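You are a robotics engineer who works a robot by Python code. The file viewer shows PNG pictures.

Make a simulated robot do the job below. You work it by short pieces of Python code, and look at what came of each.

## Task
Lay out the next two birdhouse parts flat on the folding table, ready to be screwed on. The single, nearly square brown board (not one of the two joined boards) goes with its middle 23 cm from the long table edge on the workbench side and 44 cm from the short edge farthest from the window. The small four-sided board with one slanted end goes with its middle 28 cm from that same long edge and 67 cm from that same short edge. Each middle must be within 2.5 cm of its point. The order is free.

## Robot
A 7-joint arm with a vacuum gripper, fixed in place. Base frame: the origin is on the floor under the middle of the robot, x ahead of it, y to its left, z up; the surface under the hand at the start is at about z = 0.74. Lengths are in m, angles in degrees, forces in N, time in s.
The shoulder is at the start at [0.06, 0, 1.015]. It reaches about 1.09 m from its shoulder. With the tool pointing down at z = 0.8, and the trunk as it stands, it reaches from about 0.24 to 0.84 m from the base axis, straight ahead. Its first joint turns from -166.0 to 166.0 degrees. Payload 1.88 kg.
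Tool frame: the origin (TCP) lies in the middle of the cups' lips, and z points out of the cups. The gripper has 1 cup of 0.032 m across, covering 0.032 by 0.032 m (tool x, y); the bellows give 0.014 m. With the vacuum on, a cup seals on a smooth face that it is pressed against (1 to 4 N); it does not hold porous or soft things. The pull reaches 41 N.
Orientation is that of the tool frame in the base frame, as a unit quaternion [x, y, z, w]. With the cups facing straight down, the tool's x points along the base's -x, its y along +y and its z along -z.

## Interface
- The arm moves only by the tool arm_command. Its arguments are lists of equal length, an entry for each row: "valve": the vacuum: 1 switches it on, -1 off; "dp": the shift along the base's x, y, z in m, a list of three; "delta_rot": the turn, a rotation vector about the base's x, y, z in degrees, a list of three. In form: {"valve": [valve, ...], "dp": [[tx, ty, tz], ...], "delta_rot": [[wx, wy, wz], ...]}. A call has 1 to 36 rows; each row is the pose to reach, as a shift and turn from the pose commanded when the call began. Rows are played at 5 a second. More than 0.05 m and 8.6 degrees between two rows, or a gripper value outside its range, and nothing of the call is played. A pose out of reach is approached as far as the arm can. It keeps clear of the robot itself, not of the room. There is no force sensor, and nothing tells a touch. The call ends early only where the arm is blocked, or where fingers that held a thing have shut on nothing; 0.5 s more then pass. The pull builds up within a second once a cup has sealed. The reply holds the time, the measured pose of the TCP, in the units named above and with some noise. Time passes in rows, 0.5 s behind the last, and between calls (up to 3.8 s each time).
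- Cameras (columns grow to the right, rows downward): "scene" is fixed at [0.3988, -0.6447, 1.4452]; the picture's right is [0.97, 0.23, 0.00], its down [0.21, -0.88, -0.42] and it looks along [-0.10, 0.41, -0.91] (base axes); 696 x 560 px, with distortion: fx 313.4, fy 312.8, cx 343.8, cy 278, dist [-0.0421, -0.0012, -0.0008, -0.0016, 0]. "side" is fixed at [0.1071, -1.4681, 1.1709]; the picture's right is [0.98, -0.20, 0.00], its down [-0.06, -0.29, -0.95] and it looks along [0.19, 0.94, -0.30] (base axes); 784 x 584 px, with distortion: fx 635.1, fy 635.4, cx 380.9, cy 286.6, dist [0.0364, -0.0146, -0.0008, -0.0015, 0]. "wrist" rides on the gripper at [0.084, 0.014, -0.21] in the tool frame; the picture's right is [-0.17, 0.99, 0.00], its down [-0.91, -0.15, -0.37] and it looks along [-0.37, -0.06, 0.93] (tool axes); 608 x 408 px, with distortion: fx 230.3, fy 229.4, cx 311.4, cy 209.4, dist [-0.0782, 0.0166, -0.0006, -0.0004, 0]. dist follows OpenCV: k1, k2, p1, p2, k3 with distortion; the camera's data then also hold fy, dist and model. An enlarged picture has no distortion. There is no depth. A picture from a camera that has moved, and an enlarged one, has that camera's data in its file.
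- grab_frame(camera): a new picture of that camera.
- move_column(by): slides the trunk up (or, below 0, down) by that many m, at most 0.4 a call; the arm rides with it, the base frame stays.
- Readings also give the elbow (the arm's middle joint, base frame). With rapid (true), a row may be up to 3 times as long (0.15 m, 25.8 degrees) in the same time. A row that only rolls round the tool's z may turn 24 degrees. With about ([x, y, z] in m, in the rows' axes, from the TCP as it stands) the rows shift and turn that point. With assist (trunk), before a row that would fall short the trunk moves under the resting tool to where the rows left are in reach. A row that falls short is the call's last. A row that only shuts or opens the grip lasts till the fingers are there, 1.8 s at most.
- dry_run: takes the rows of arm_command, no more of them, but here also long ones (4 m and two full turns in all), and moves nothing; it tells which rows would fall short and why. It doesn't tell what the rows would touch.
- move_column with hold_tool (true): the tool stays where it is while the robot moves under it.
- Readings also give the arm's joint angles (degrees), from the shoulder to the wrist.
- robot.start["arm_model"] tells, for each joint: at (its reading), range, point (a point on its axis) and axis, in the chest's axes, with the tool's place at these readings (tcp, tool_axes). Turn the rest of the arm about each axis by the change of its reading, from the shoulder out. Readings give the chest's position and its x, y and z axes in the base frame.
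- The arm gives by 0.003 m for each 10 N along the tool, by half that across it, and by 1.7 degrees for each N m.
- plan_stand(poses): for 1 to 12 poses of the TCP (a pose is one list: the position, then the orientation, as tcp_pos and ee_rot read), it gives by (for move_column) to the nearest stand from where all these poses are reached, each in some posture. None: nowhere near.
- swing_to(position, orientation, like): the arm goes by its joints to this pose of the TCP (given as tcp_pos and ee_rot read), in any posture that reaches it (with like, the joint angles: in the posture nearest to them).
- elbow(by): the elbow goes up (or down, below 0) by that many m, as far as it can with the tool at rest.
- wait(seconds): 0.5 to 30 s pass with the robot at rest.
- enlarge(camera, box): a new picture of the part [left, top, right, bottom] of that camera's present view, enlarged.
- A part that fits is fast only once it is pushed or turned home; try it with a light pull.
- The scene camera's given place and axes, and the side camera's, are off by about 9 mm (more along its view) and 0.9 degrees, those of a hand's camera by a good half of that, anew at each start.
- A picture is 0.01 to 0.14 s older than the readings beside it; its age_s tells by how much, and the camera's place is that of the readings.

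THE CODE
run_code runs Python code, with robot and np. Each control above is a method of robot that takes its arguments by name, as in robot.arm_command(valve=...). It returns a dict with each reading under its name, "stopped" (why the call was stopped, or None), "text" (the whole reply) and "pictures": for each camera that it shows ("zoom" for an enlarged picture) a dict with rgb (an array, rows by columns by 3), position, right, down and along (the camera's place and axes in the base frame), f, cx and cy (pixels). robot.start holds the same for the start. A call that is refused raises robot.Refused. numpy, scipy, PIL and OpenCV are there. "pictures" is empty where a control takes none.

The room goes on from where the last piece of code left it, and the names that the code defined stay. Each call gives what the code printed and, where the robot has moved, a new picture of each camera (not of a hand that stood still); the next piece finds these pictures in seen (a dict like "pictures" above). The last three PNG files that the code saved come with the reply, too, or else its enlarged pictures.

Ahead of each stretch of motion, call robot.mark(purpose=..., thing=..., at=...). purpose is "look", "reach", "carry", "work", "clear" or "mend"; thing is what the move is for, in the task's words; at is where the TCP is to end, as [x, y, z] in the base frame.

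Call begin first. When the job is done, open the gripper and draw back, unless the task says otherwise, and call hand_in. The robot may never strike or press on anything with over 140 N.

Request:
begin()

```text
The code runs in /workdir/runs/start0.
time: 0.0
tcp_pos: [0.5006, -0.053, 0.9994]
ee_rot: [0.001, 1.0, 0.0, -0.001]
joint angles: [7.1, 1.1, 7.3, 102.2, -23.6, 82.3, -30.7]
elbow: [0.1302, -0.0092, 1.4048]
trunk travel left (down, up): [-0.458, 0.132]
chest position: [0.0018, 0.0008, 1.0138]
chest axes: [[1.0, 0.0004, -0.0003], [-0.0004, 1.0, -0.0003], [0.0003, 0.0003, 1.0]]
at 0 s; pictures: scene, wrist, side
```

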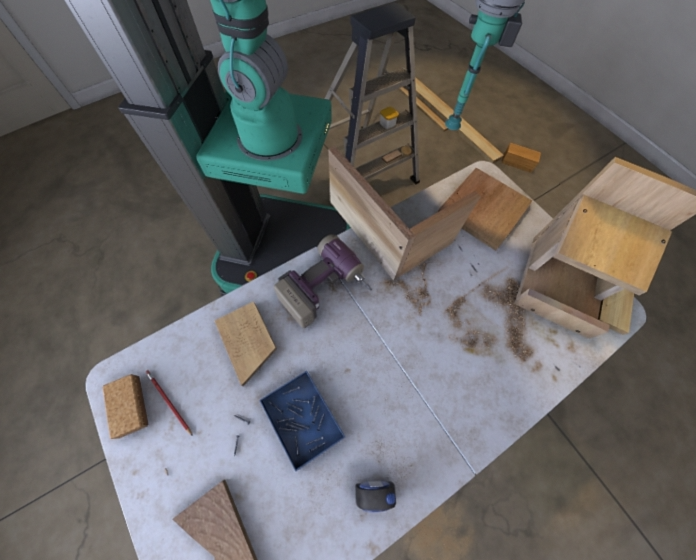

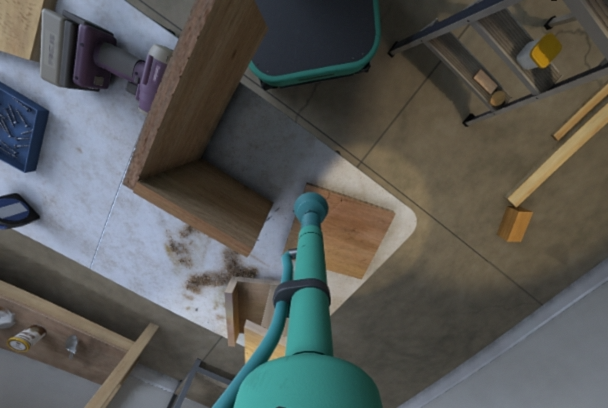

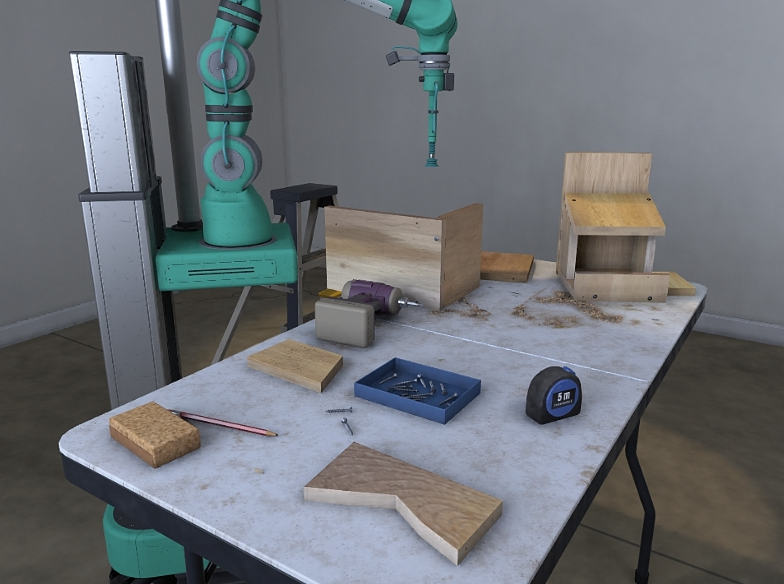

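```python
from PIL import Image
import cv2, json
S=robot.start
print({k:v for k,v in S.items() if k not in('pictures',)})
for c,p in S['pictures'].items():
    print(c,{k:v for k,v in p.items() if k!='rgb'})
    im=Image.fromarray(p['rgb']); im.resize((im.width*2,im.height*2),Image.LANCZOS).save(f'{c}0.png')
```

```text
{'stopped': None, 'text': 'time: 0.0\ntcp_pos: [0.5006, -0.053, 0.9994]\nee_rot: [0.001, 1.0, 0.0, -0.001]\njoint angles: [7.1, 1.1, 7.3, 102.2, -23.6, 82.3, -30.7]\nelbow: [0.1302, -0.0092, 1.4048]\ntrunk travel left (down, up): [-0.458, 0.132]\nchest position: [0.0018, 0.0008, 1.0138]\nchest axes: [[1.0, 0.0004, -0.0003], [-0.0004, 1.0, -0.0003], [0.0003, 0.0003, 1.0]]', 'time': 0.0, 'tcp_pos': [0.5006, -0.053, 0.9994], 'ee_rot': [0.001, 1.0, 0.0, -0.001], 'joint angles': [7.1, 1.1, 7.3, 102.2, -23.6, 82.3, -30.7], 'elbow': [0.1302, -0.0092, 1.4048], 'trunk travel left (down, up)': [-0.458, 0.132], 'chest position': [0.0018, 0.0008, 1.0138], 'chest axes': [[1.0, 0.0004, -0.0003], [-0.0004, 1.0, -0.0003], [0.0003, 0.0003, 1.0]], 'arm_model': {'at': [7.06, 1.07, 7.27, 102.2, -23.61, 82.29, -30.69], 'range': [[-164.0, 164.0], [-84.0, 118.0], [-26.0, 95.0], [2.0, 147.0], [-164.0, 164.0], [-164.0, 164.0], [-172.0, 172.0]], 'point': [[0.0598, -0.0002, -0.1724], [0.0597, -0.0003, 0.0006], [0.0633, -0.0008, 0.1988], [0.1306, -0.0092, 0.3893], [0.2581, -0.025, 0.3834], [0.4999, -0.0549, 0.2922], [0.4999, -0.0549, 0.2222]], 'axis': [[0.0003, 0.0003, -1.0], [0.123, 0.9924, 0.0003], [0.123, 0.9924, 0.0003], [0.123, 0.9924, 0.0003], [0.9295, -0.1151, -0.3505], [0.4419, 0.7449, -0.4998], [0.0003, 0.0003, -1.0]], 'slides': [False, False, False, False, False, False, False], 'tcp': [0.5, -0.0548, -0.0138], 'tool_axes': [[-1.0, -0.0003, -0.0003], [-0.0003, 1.0, 0.0003],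 [0.0003, 0.0003, -1.0]]}}
scene {'position': array([ 0.3988, -0.6447,  1.4452]), 'right': array([0.974 , 0.2267, 0.    ]), 'down': array([ 0.2053, -0.8817, -0.4248]), 'along': array([-0.0963,  0.4138, -0.9053]), 'f': 313.4, 'cx': 343.8, 'cy': 278.0, 'fy': 312.8, 'dist': array([-0.0421, -0.0012, -0.0008, -0.0016,  0.    ]), 'model': 'radial', 'age_s': 0.121}
wrist {'position': array([ 0.4151, -0.0402,  1.2113]), 'right': array([0.1641, 0.9865, 0.0013]), 'down': array([ 0.9143, -0.1525,  0.3753]), 'along': array([ 0.3705, -0.0604, -0.9269]), 'f': 230.3, 'cx': 311.4, 'cy': 209.4, 'fy': 229.4, 'dist': array([-0.0782,  0.0166, -0.0006, -0.0004,  0.    ]), 'model': 'radial', 'age_s': 0.115}
side {'position': array([ 0.1071, -1.4681,  1.1709]), 'right': array([ 0.9806, -0.1962,  0.    ]), 'down': array([-0.0588, -0.2939, -0.954 ]), 'along': array([ 0.1872,  0.9355, -0.2997]), 'f': 635.1, 'cx': 380.9, 'cy': 286.6, 'fy': 635.4, 'dist': array([ 0.0364, -0.0146, -0.0008, -0.0015,  0.    ]), 'model': 'radial', 'age_s': 0.097}
at 0 s; pictures: scene0.png, wrist0.png, side0.png
```

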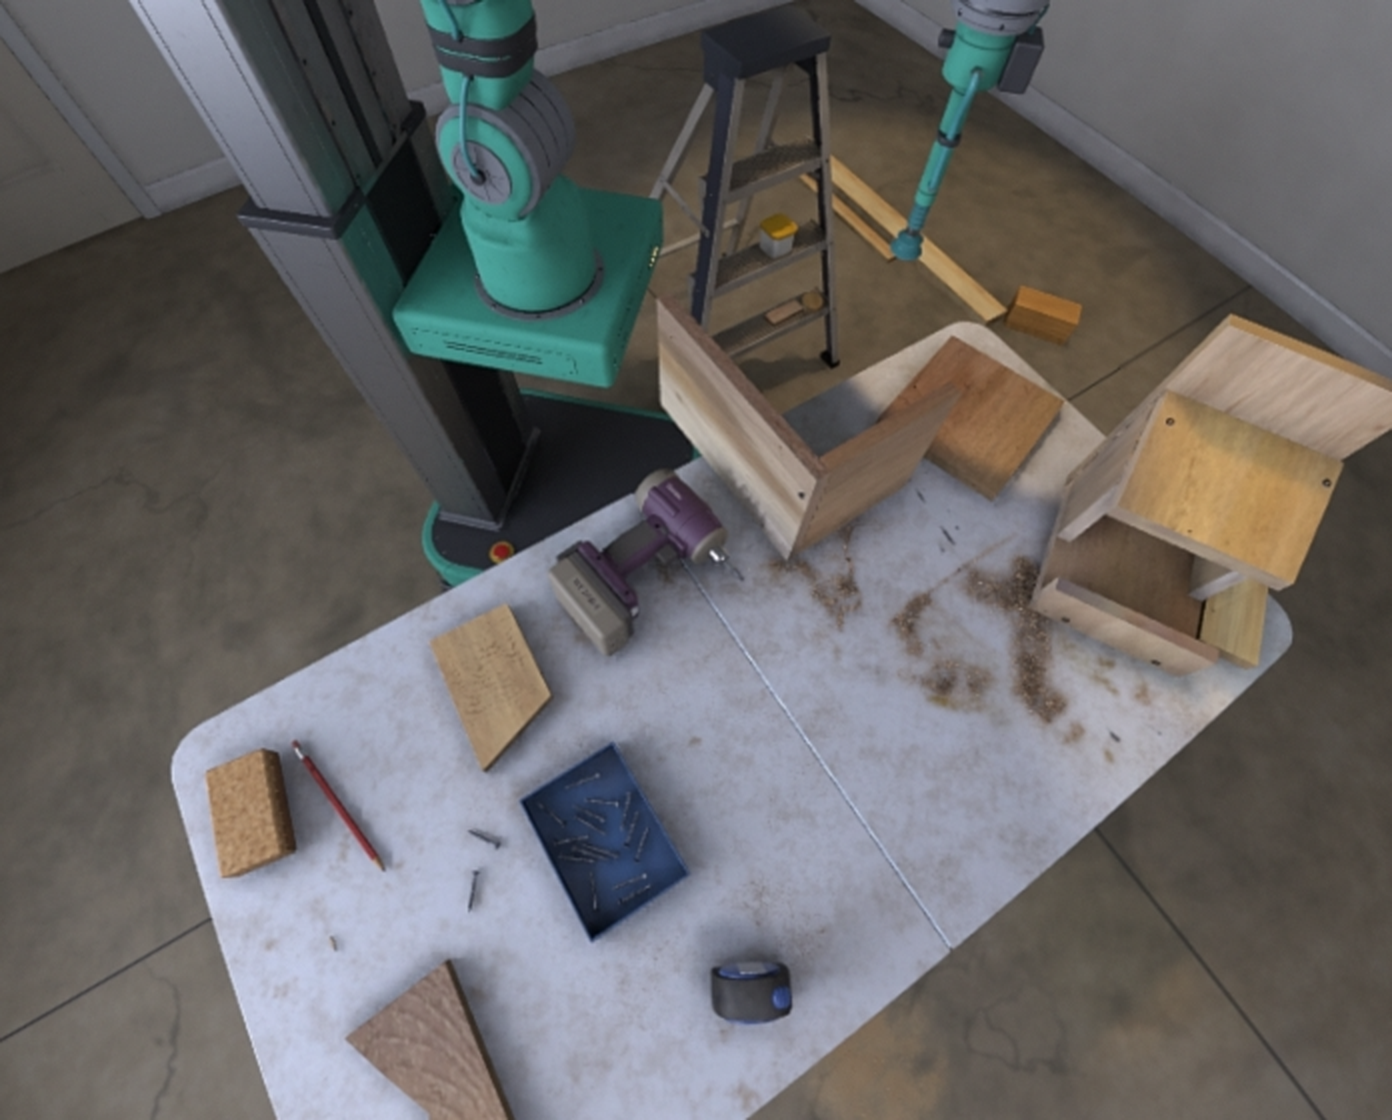

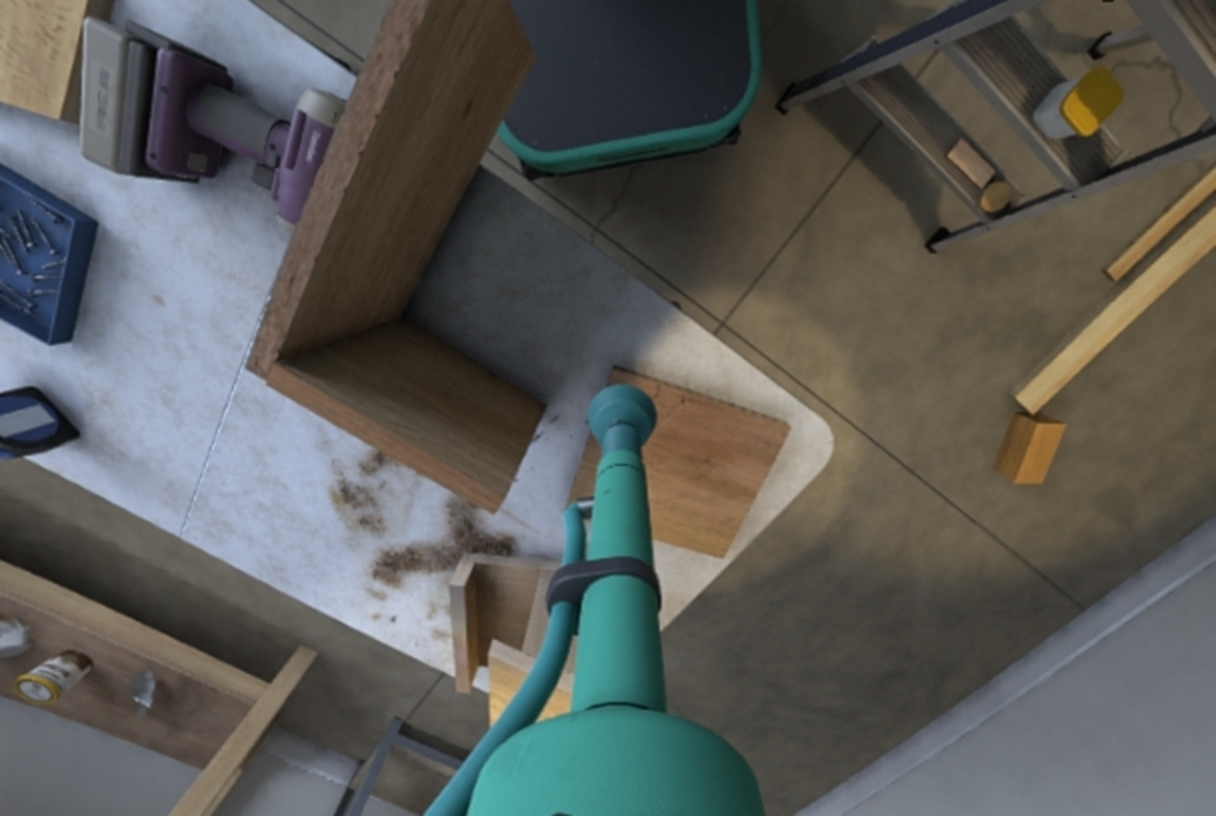

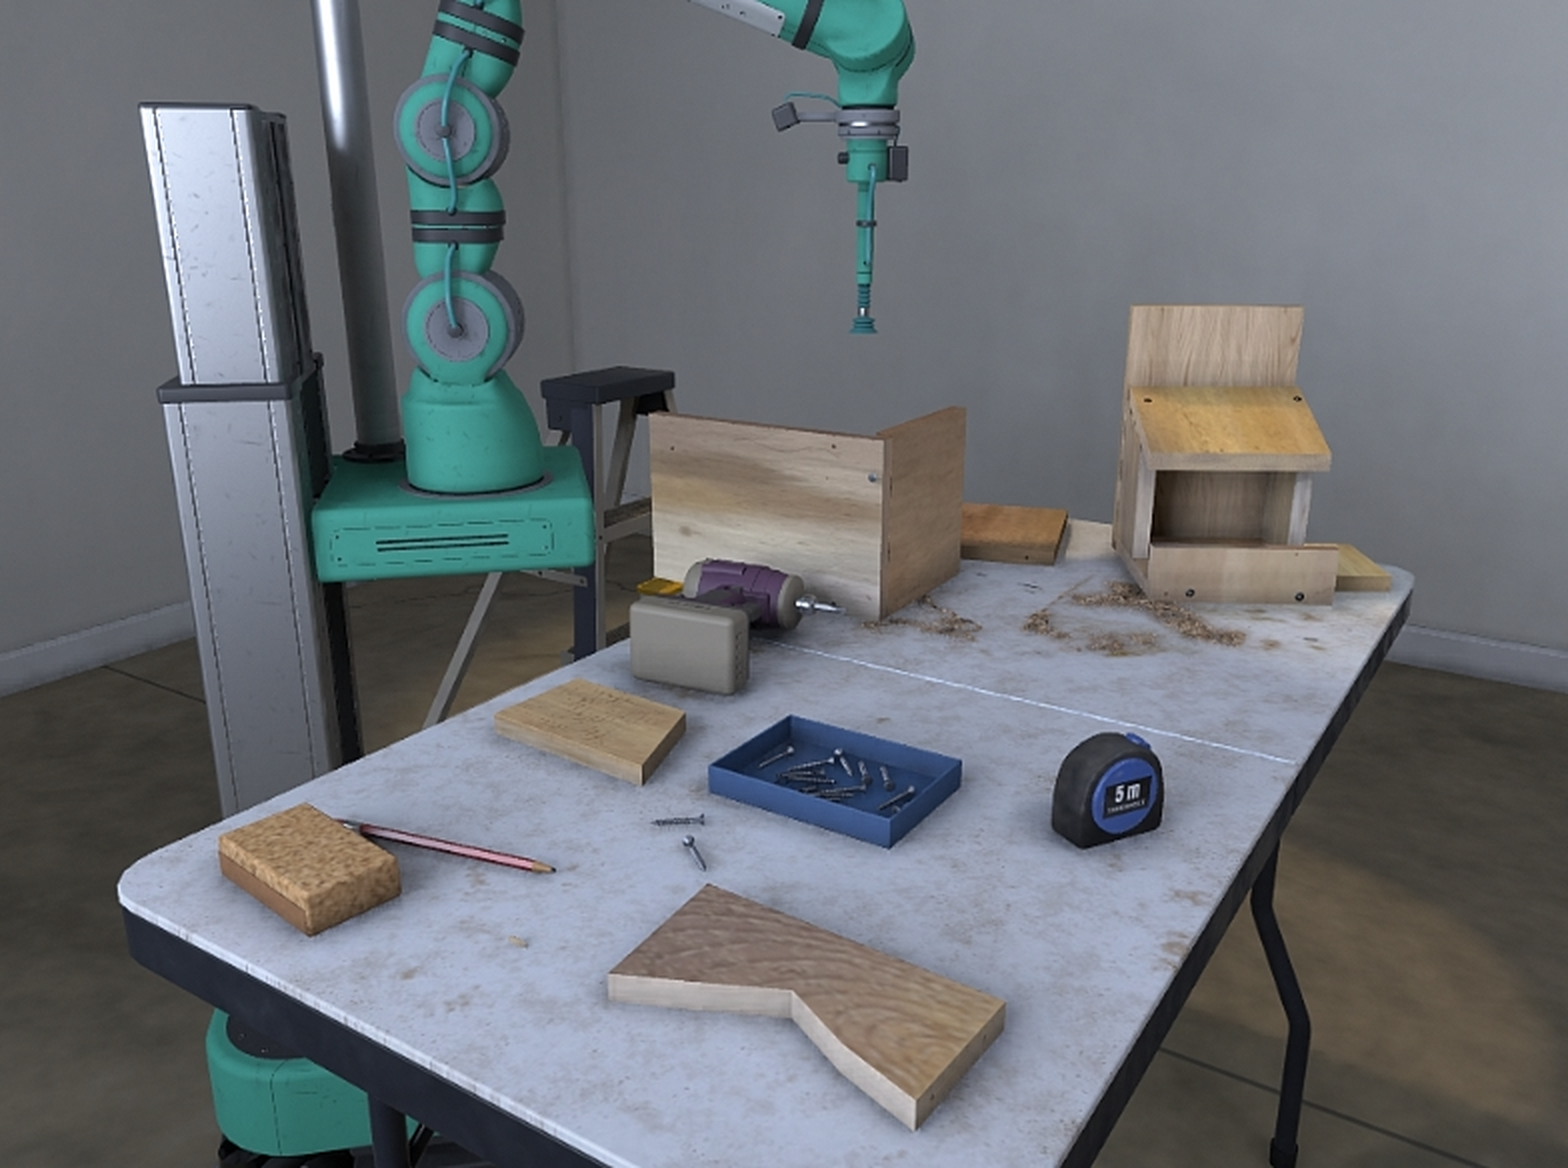

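```python
Z={}
def zoom(name,cam,box):
    r=robot.enlarge(camera=cam,box=box)
    p=r['pictures']['zoom']; Z[name]=p
    Image.fromarray(p['rgb']).save(name+'.png')
    print(name,p['rgb'].shape,{k:v for k,v in p.items() if k!='rgb'})
    return p
zoom('sc_sq','scene',[430,140,560,260])
zoom('sc_tr','scene',[190,285,310,395])
zoom('sc_bh','scene',[540,240,680,360])
```

```text
sc_sq (562, 696, 3) {'position': array([ 0.3988, -0.6447,  1.4452]), 'right': array([0.974 , 0.2267, 0.    ]), 'down': array([ 0.2053, -0.8817, -0.4248]), 'along': array([-0.0963,  0.4138, -0.9053]), 'f': 1413.4, 'cx': -352.2, 'cy': 643.4, 'age_s': 0.121}
sc_tr (562, 696, 3) {'position': array([ 0.3988, -0.6447,  1.4452]), 'right': array([0.974 , 0.2267, 0.    ]), 'down': array([ 0.2053, -0.8817, -0.4248]), 'along': array([-0.0963,  0.4138, -0.9053]), 'f': 1569.6, 'cx': 823.3, 'cy': -35.2, 'age_s': 0.121}
sc_bh (562, 696, 3) {'position': array([ 0.3988, -0.6447,  1.4452]), 'right': array([0.974 , 0.2267, 0.    ]), 'down': array([ 0.2053, -0.8817, -0.4248]), 'along': array([-0.0963,  0.4138, -0.9053]), 'f': 1361.6, 'cx': -870.5, 'cy': 176.4, 'age_s': 0.121}
at 0 s; pictures: sc_sq.png, sc_tr.png, sc_bh.png
```

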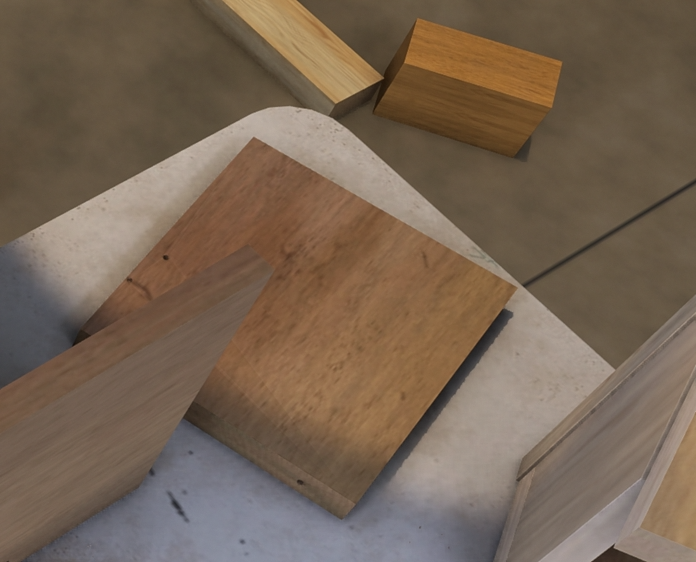

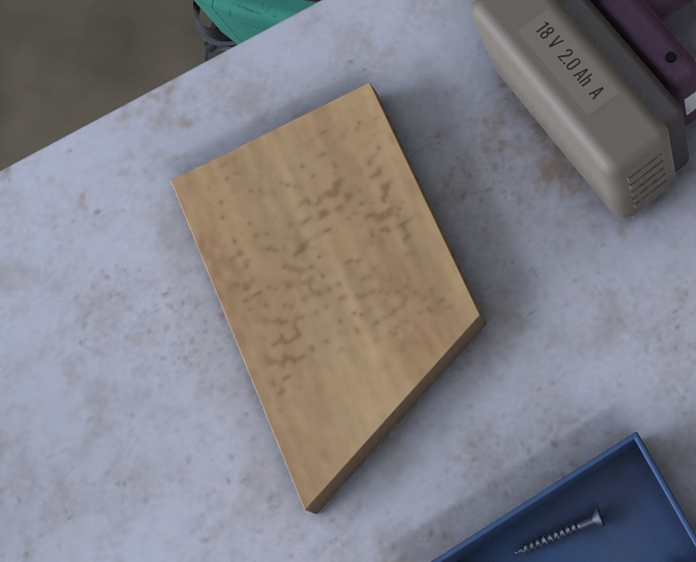

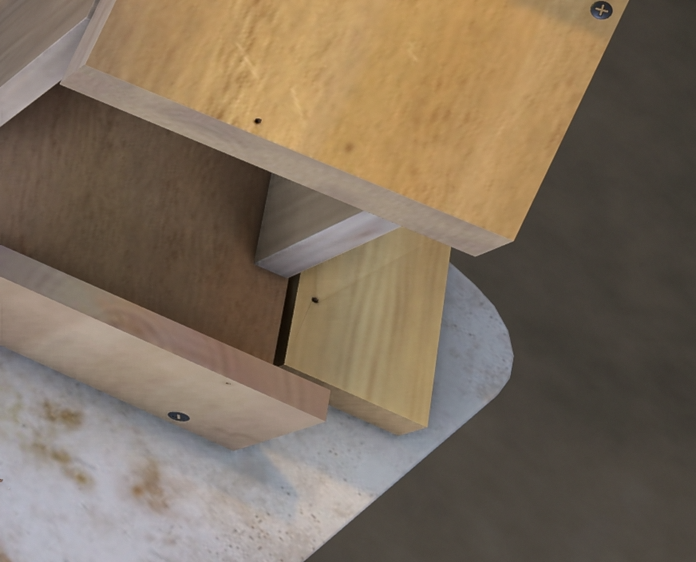

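```python
zoom('sd_sq','side',[430,195,570,310])
zoom('sd_tr','side',[230,310,370,410])
zoom('sd_bh','side',[590,220,730,325])
```

```text
sd_sq (585, 784, 3) {'position': array([ 0.1071, -1.4681,  1.1709]), 'right': array([ 0.9806, -0.1962,  0.    ]), 'down': array([-0.0588, -0.2939, -0.954 ]), 'along': array([ 0.1872,  0.9355, -0.2997]), 'f': 3234.9, 'cx': -213.8, 'cy': 465.6, 'age_s': 0.097}
sd_tr (585, 784, 3) {'position': array([ 0.1071, -1.4681,  1.1709]), 'right': array([ 0.9806, -0.1962,  0.    ]), 'down': array([-0.0588, -0.2939, -0.954 ]), 'along': array([ 0.1872,  0.9355, -0.2997]), 'f': 3566.9, 'cx': 844.7, 'cy': -119.5, 'age_s': 0.097}
sd_bh (585, 784, 3) {'position': array([ 0.1071, -1.4681,  1.1709]), 'right': array([ 0.9806, -0.1962,  0.    ]), 'down': array([-0.0588, -0.2939, -0.954 ]), 'along': array([ 0.1872,  0.9355, -0.2997]), 'f': 3549.4, 'cx': -1159.5, 'cy': 370.5, 'age_s': 0.097}
at 0 s; pictures: sd_sq.png, sd_tr.png, sd_bh.png
```

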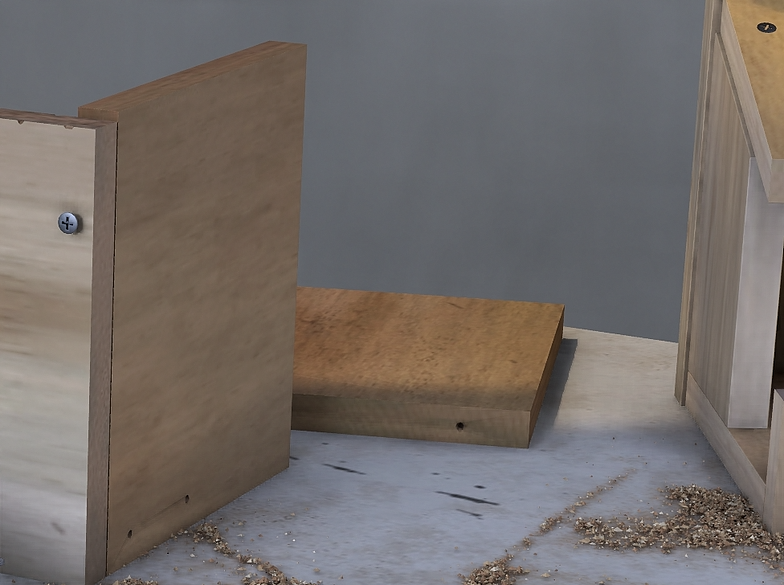

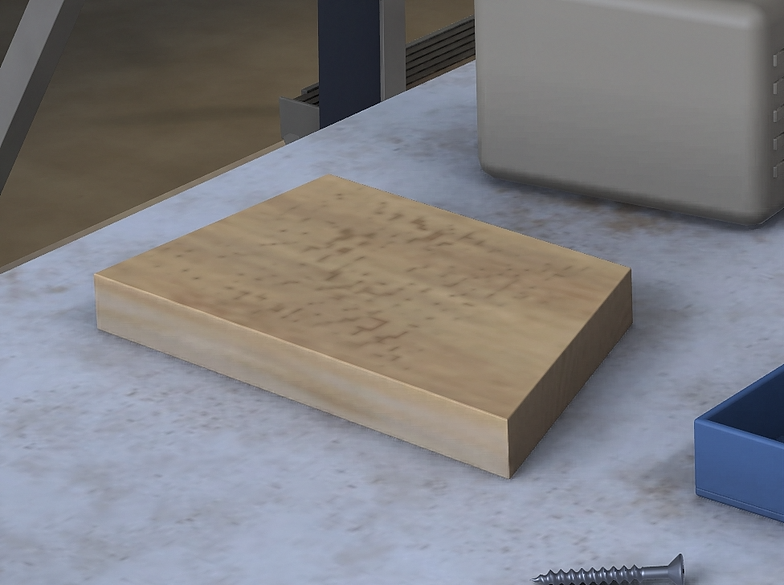

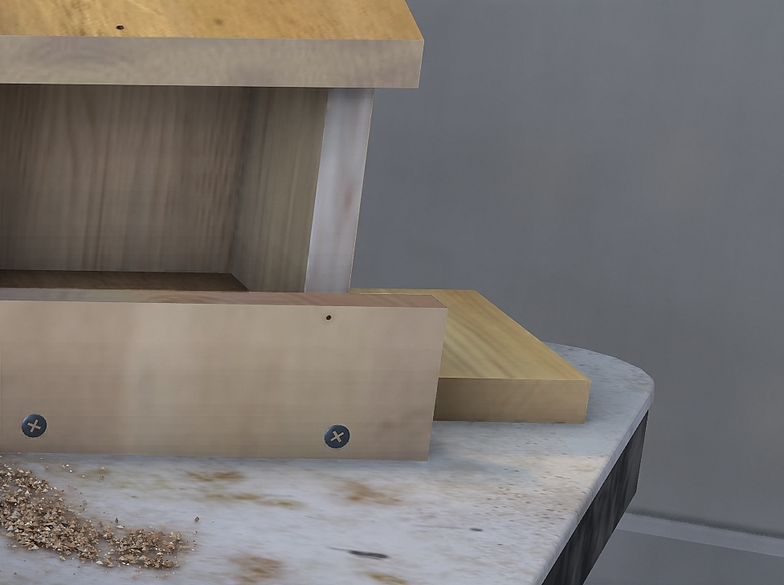

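```python
zoom('wr_sq','wrist',[270,170,430,290])
zoom('wr_wb','wrist',[0,240,260,408])
zoom('wr_L','wrist',[80,130,300,280])
```

```text
wr_sq (410, 608, 3) {'position': array([ 0.4151, -0.0402,  1.2113]), 'right': array([0.1641, 0.9865, 0.0013]), 'down': array([ 0.9143, -0.1525,  0.3753]), 'along': array([ 0.3705, -0.0604, -0.9269]), 'f': 761.0, 'cx': 171.0, 'cy': 133.6, 'age_s': 0.115}
wr_wb (410, 608, 3) {'position': array([ 0.4151, -0.0402,  1.2113]), 'right': array([0.1641, 0.9865, 0.0013]), 'down': array([ 0.9143, -0.1525,  0.3753]), 'along': array([ 0.3705, -0.0604, -0.9269]), 'f': 481.7, 'cx': 715.9, 'cy': -55.6, 'age_s': 0.115}
wr_L (410, 608, 3) {'position': array([ 0.4151, -0.0402,  1.2113]), 'right': array([0.1641, 0.9865, 0.0013]), 'down': array([ 0.9143, -0.1525,  0.3753]), 'along': array([ 0.3705, -0.0604, -0.9269]), 'f': 580.8, 'cx': 632.8, 'cy': 216.2, 'age_s': 0.115}
at 0 s; pictures: wr_sq.png, wr_wb.png, wr_L.png
```

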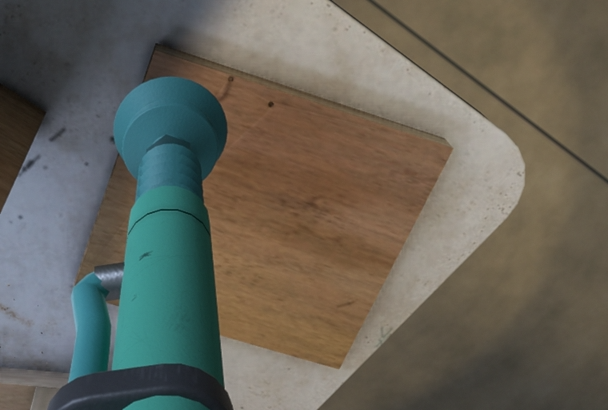

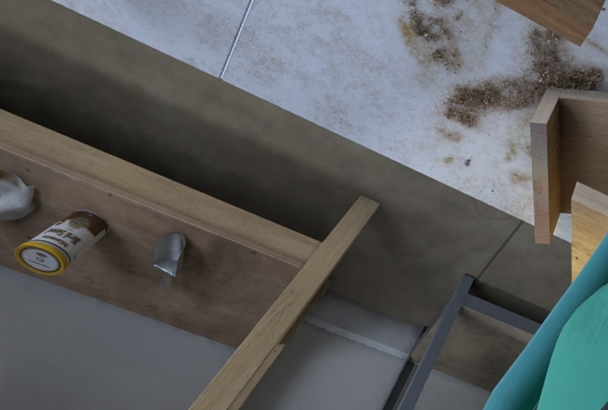

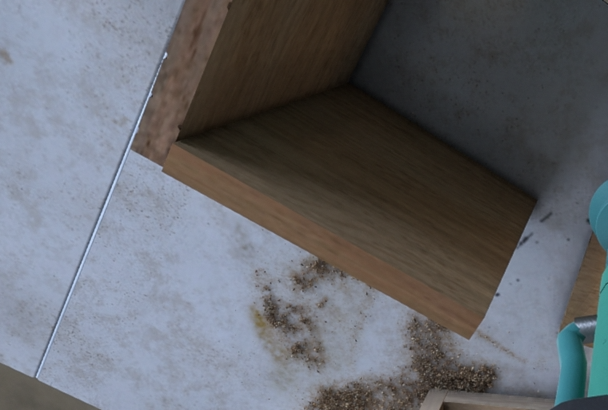

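```python
zoom('sc_cup','scene',[410,60,520,150])
zoom('sd_cup','side',[370,90,500,190])
zoom('sc_L','scene',[315,140,490,290])
```

```text
sc_cup (562, 696, 3) {'position': array([ 0.3988, -0.6447,  1.4452]), 'right': array([0.974 , 0.2267, 0.    ]), 'down': array([ 0.2053, -0.8817, -0.4248]), 'along': array([-0.0963,  0.4138, -0.9053]), 'f': 1805.8, 'cx': -374.1, 'cy': 1307.1, 'age_s': 0.121}
sd_cup (585, 784, 3) {'position': array([ 0.1071, -1.4681,  1.1709]), 'right': array([ 0.9806, -0.1962,  0.    ]), 'down': array([-0.0588, -0.2939, -0.954 ]), 'along': array([ 0.1872,  0.9355, -0.2997]), 'f': 3737.1, 'cx': 73.9, 'cy': 1151.6, 'age_s': 0.097}
sc_L (562, 696, 3) {'position': array([ 0.3988, -0.6447,  1.4452]), 'right': array([0.974 , 0.2267, 0.    ]), 'down': array([ 0.2053, -0.8817, -0.4248]), 'along': array([-0.0963,  0.4138, -0.9053]), 'f': 1150.3, 'cx': 127.0, 'cy': 517.0, 'age_s': 0.121}
at 0 s; pictures: sc_cup.png, sd_cup.png, sc_L.png
```

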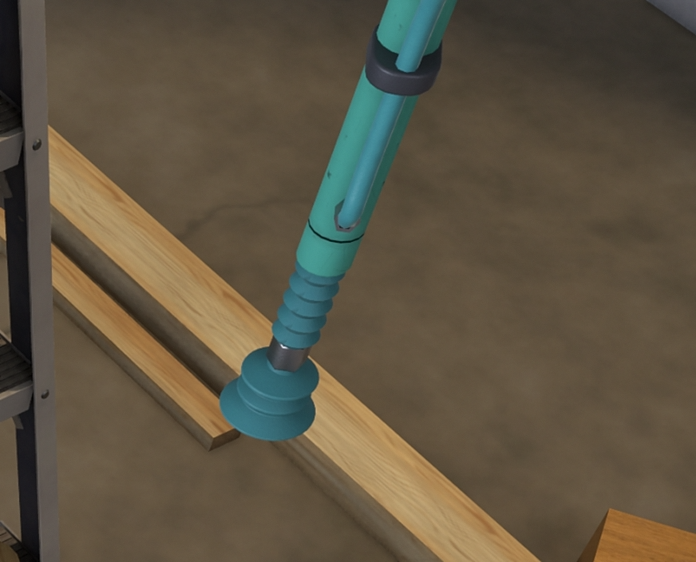

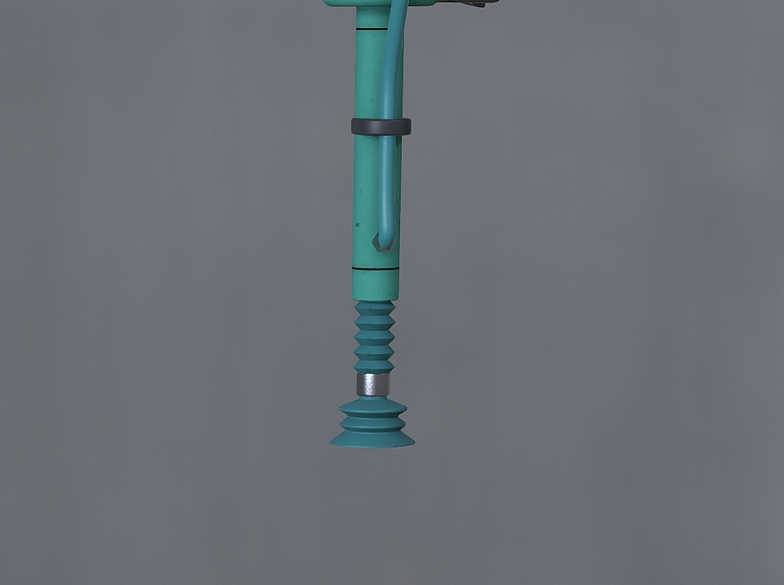

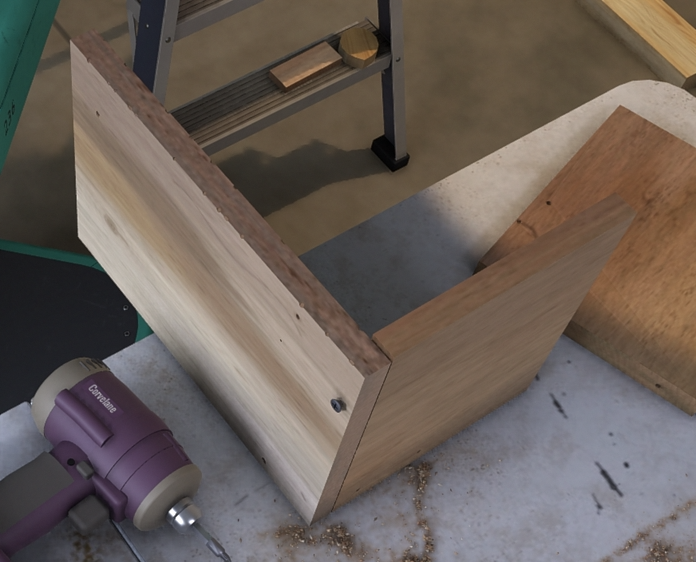

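```python
zoom('sc_tray','scene',[225,365,365,475])
zoom('sd_tray','side',[315,335,495,445])
zoom('wr_tray','wrist',[0,0,180,240])
```

```text
sc_tray (562, 696, 3) {'position': array([ 0.3988, -0.6447,  1.4452]), 'right': array([0.974 , 0.2267, 0.    ]), 'down': array([ 0.2053, -0.8817, -0.4248]), 'along': array([-0.0963,  0.4138, -0.9053]), 'f': 1521.7, 'cx': 589.7, 'cy': -423.2, 'age_s': 0.121}
sd_tray (585, 784, 3) {'position': array([ 0.1071, -1.4681,  1.1709]), 'right': array([ 0.9806, -0.1962,  0.    ]), 'down': array([-0.0588, -0.2939, -0.954 ]), 'along': array([ 0.1872,  0.9355, -0.2997]), 'f': 2767.9, 'cx': 286.8, 'cy': -157.5, 'age_s': 0.097}
wr_tray (410, 608, 3) {'position': array([ 0.4151, -0.0402,  1.2113]), 'right': array([0.1641, 0.9865, 0.0013]), 'down': array([ 0.9143, -0.1525,  0.3753]), 'along': array([ 0.3705, -0.0604, -0.9269]), 'f': 356.5, 'cx': 530.9, 'cy': 356.7, 'age_s': 0.115}
at 0 s; pictures: sc_tray.png, sd_tray.png, wr_tray.png
```

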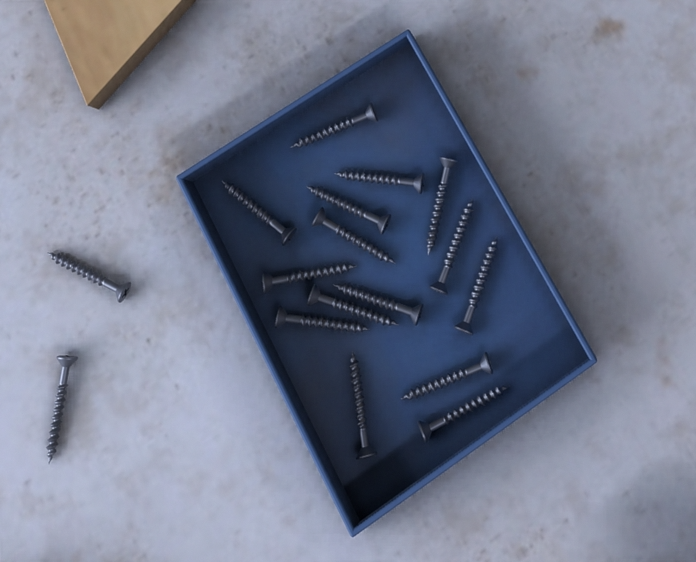

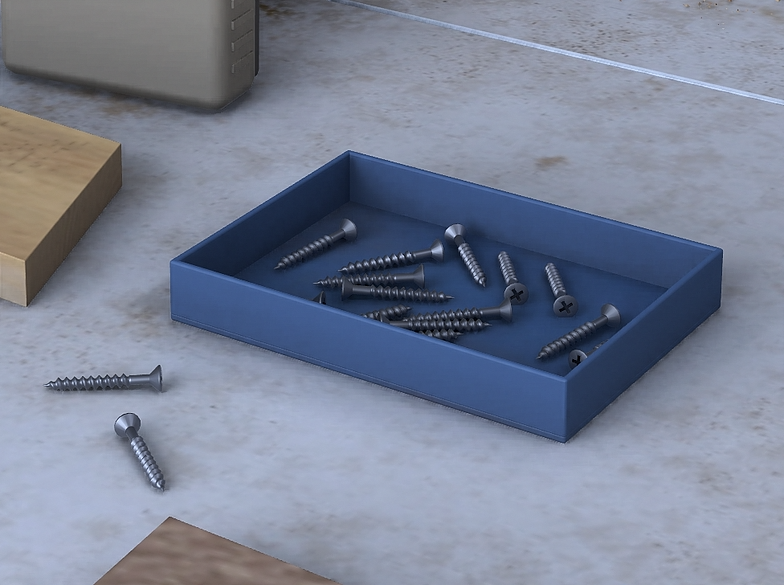

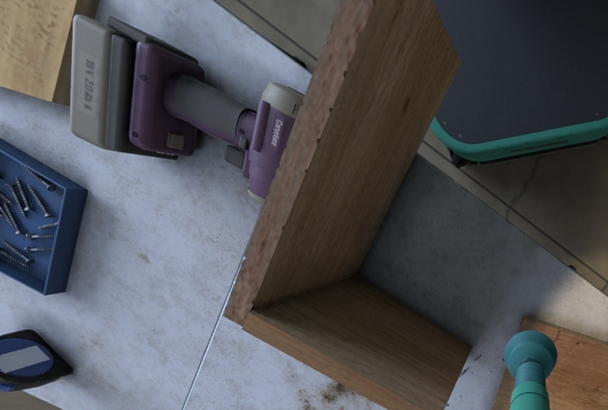

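```python
zoom('sc_seam','scene',[420,420,540,520])
zoom('sd_seam','side',[580,330,710,430])
zoom('sc_mid','scene',[320,255,570,455])
```

```text
sc_seam (562, 696, 3) {'position': array([ 0.3988, -0.6447,  1.4452]), 'right': array([0.974 , 0.2267, 0.    ]), 'down': array([ 0.2053, -0.8817, -0.4248]), 'along': array([-0.0963,  0.4138, -0.9053]), 'f': 1576.3, 'cx': -368.3, 'cy': -725.3, 'age_s': 0.121}
sd_seam (585, 784, 3) {'position': array([ 0.1071, -1.4681,  1.1709]), 'right': array([ 0.9806, -0.1962,  0.    ]), 'down': array([-0.0588, -0.2939, -0.954 ]), 'along': array([ 0.1872,  0.9355, -0.2997]), 'f': 3727.9, 'cx': -1150.5, 'cy': -253.9, 'age_s': 0.097}
sc_mid (562, 696, 3) {'position': array([ 0.3988, -0.6447,  1.4452]), 'right': array([0.974 , 0.2267, 0.    ]), 'down': array([ 0.2053, -0.8817, -0.4248]), 'along': array([-0.0963,  0.4138, -0.9053]), 'f': 836.2, 'cx': 63.8, 'cy': 64.6, 'age_s': 0.121}
at 0 s; pictures: sc_seam.png, sd_seam.png, sc_mid.png
```

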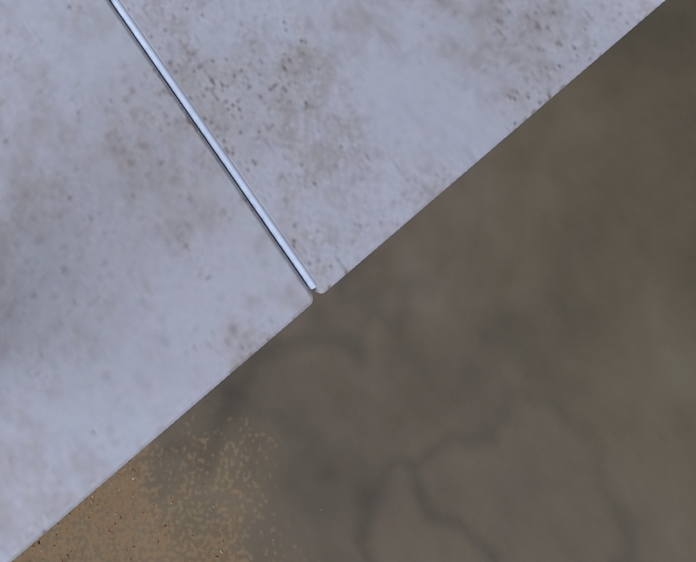

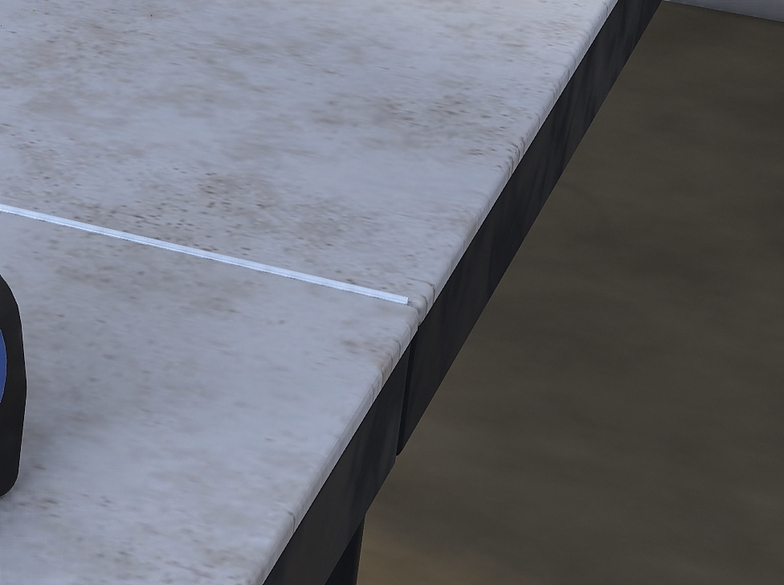

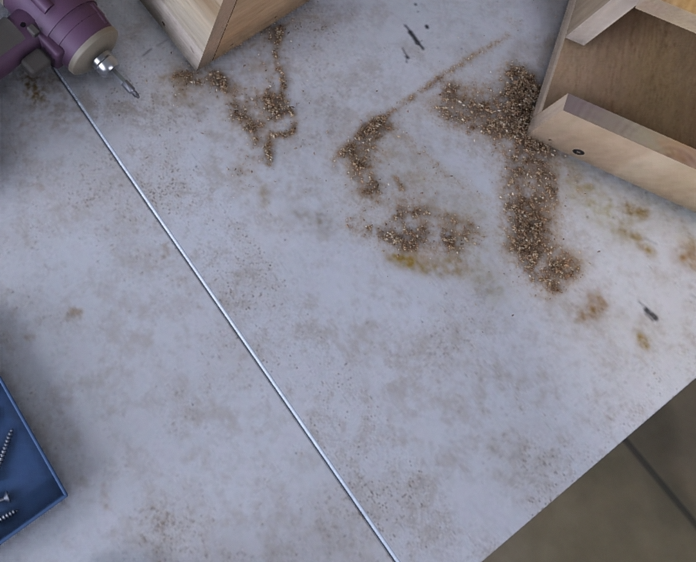

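```python
zoom('sc_notch','scene',[150,455,280,560])
zoom('sd_notch','side',[240,420,520,580])
zoom('sd_bh2','side',[540,140,700,310])
```

```text
sc_notch (562, 696, 3) {'position': array([ 0.3988, -0.6447,  1.4452]), 'right': array([0.974 , 0.2267, 0.    ]), 'down': array([ 0.2053, -0.8817, -0.4248]), 'along': array([-0.0963,  0.4138, -0.9053]), 'f': 1466.9, 'cx': 979.2, 'cy': -844.3, 'age_s': 0.121}
sd_notch (585, 784, 3) {'position': array([ 0.1071, -1.4681,  1.1709]), 'right': array([ 0.9806, -0.1962,  0.    ]), 'down': array([-0.0588, -0.2939, -0.954 ]), 'along': array([ 0.1872,  0.9355, -0.2997]), 'f': 1783.4, 'cx': 394.0, 'cy': -254.2, 'age_s': 0.097}
sd_bh2 (585, 784, 3) {'position': array([ 0.1071, -1.4681,  1.1709]), 'right': array([ 0.9806, -0.1962,  0.    ]), 'down': array([-0.0588, -0.2939, -0.954 ]), 'along': array([ 0.1872,  0.9355, -0.2997]), 'f': 2193.7, 'cx': -430.0, 'cy': 503.9, 'age_s': 0.097}
at 0 s; pictures: sc_notch.png, sd_notch.png, sd_bh2.png
```

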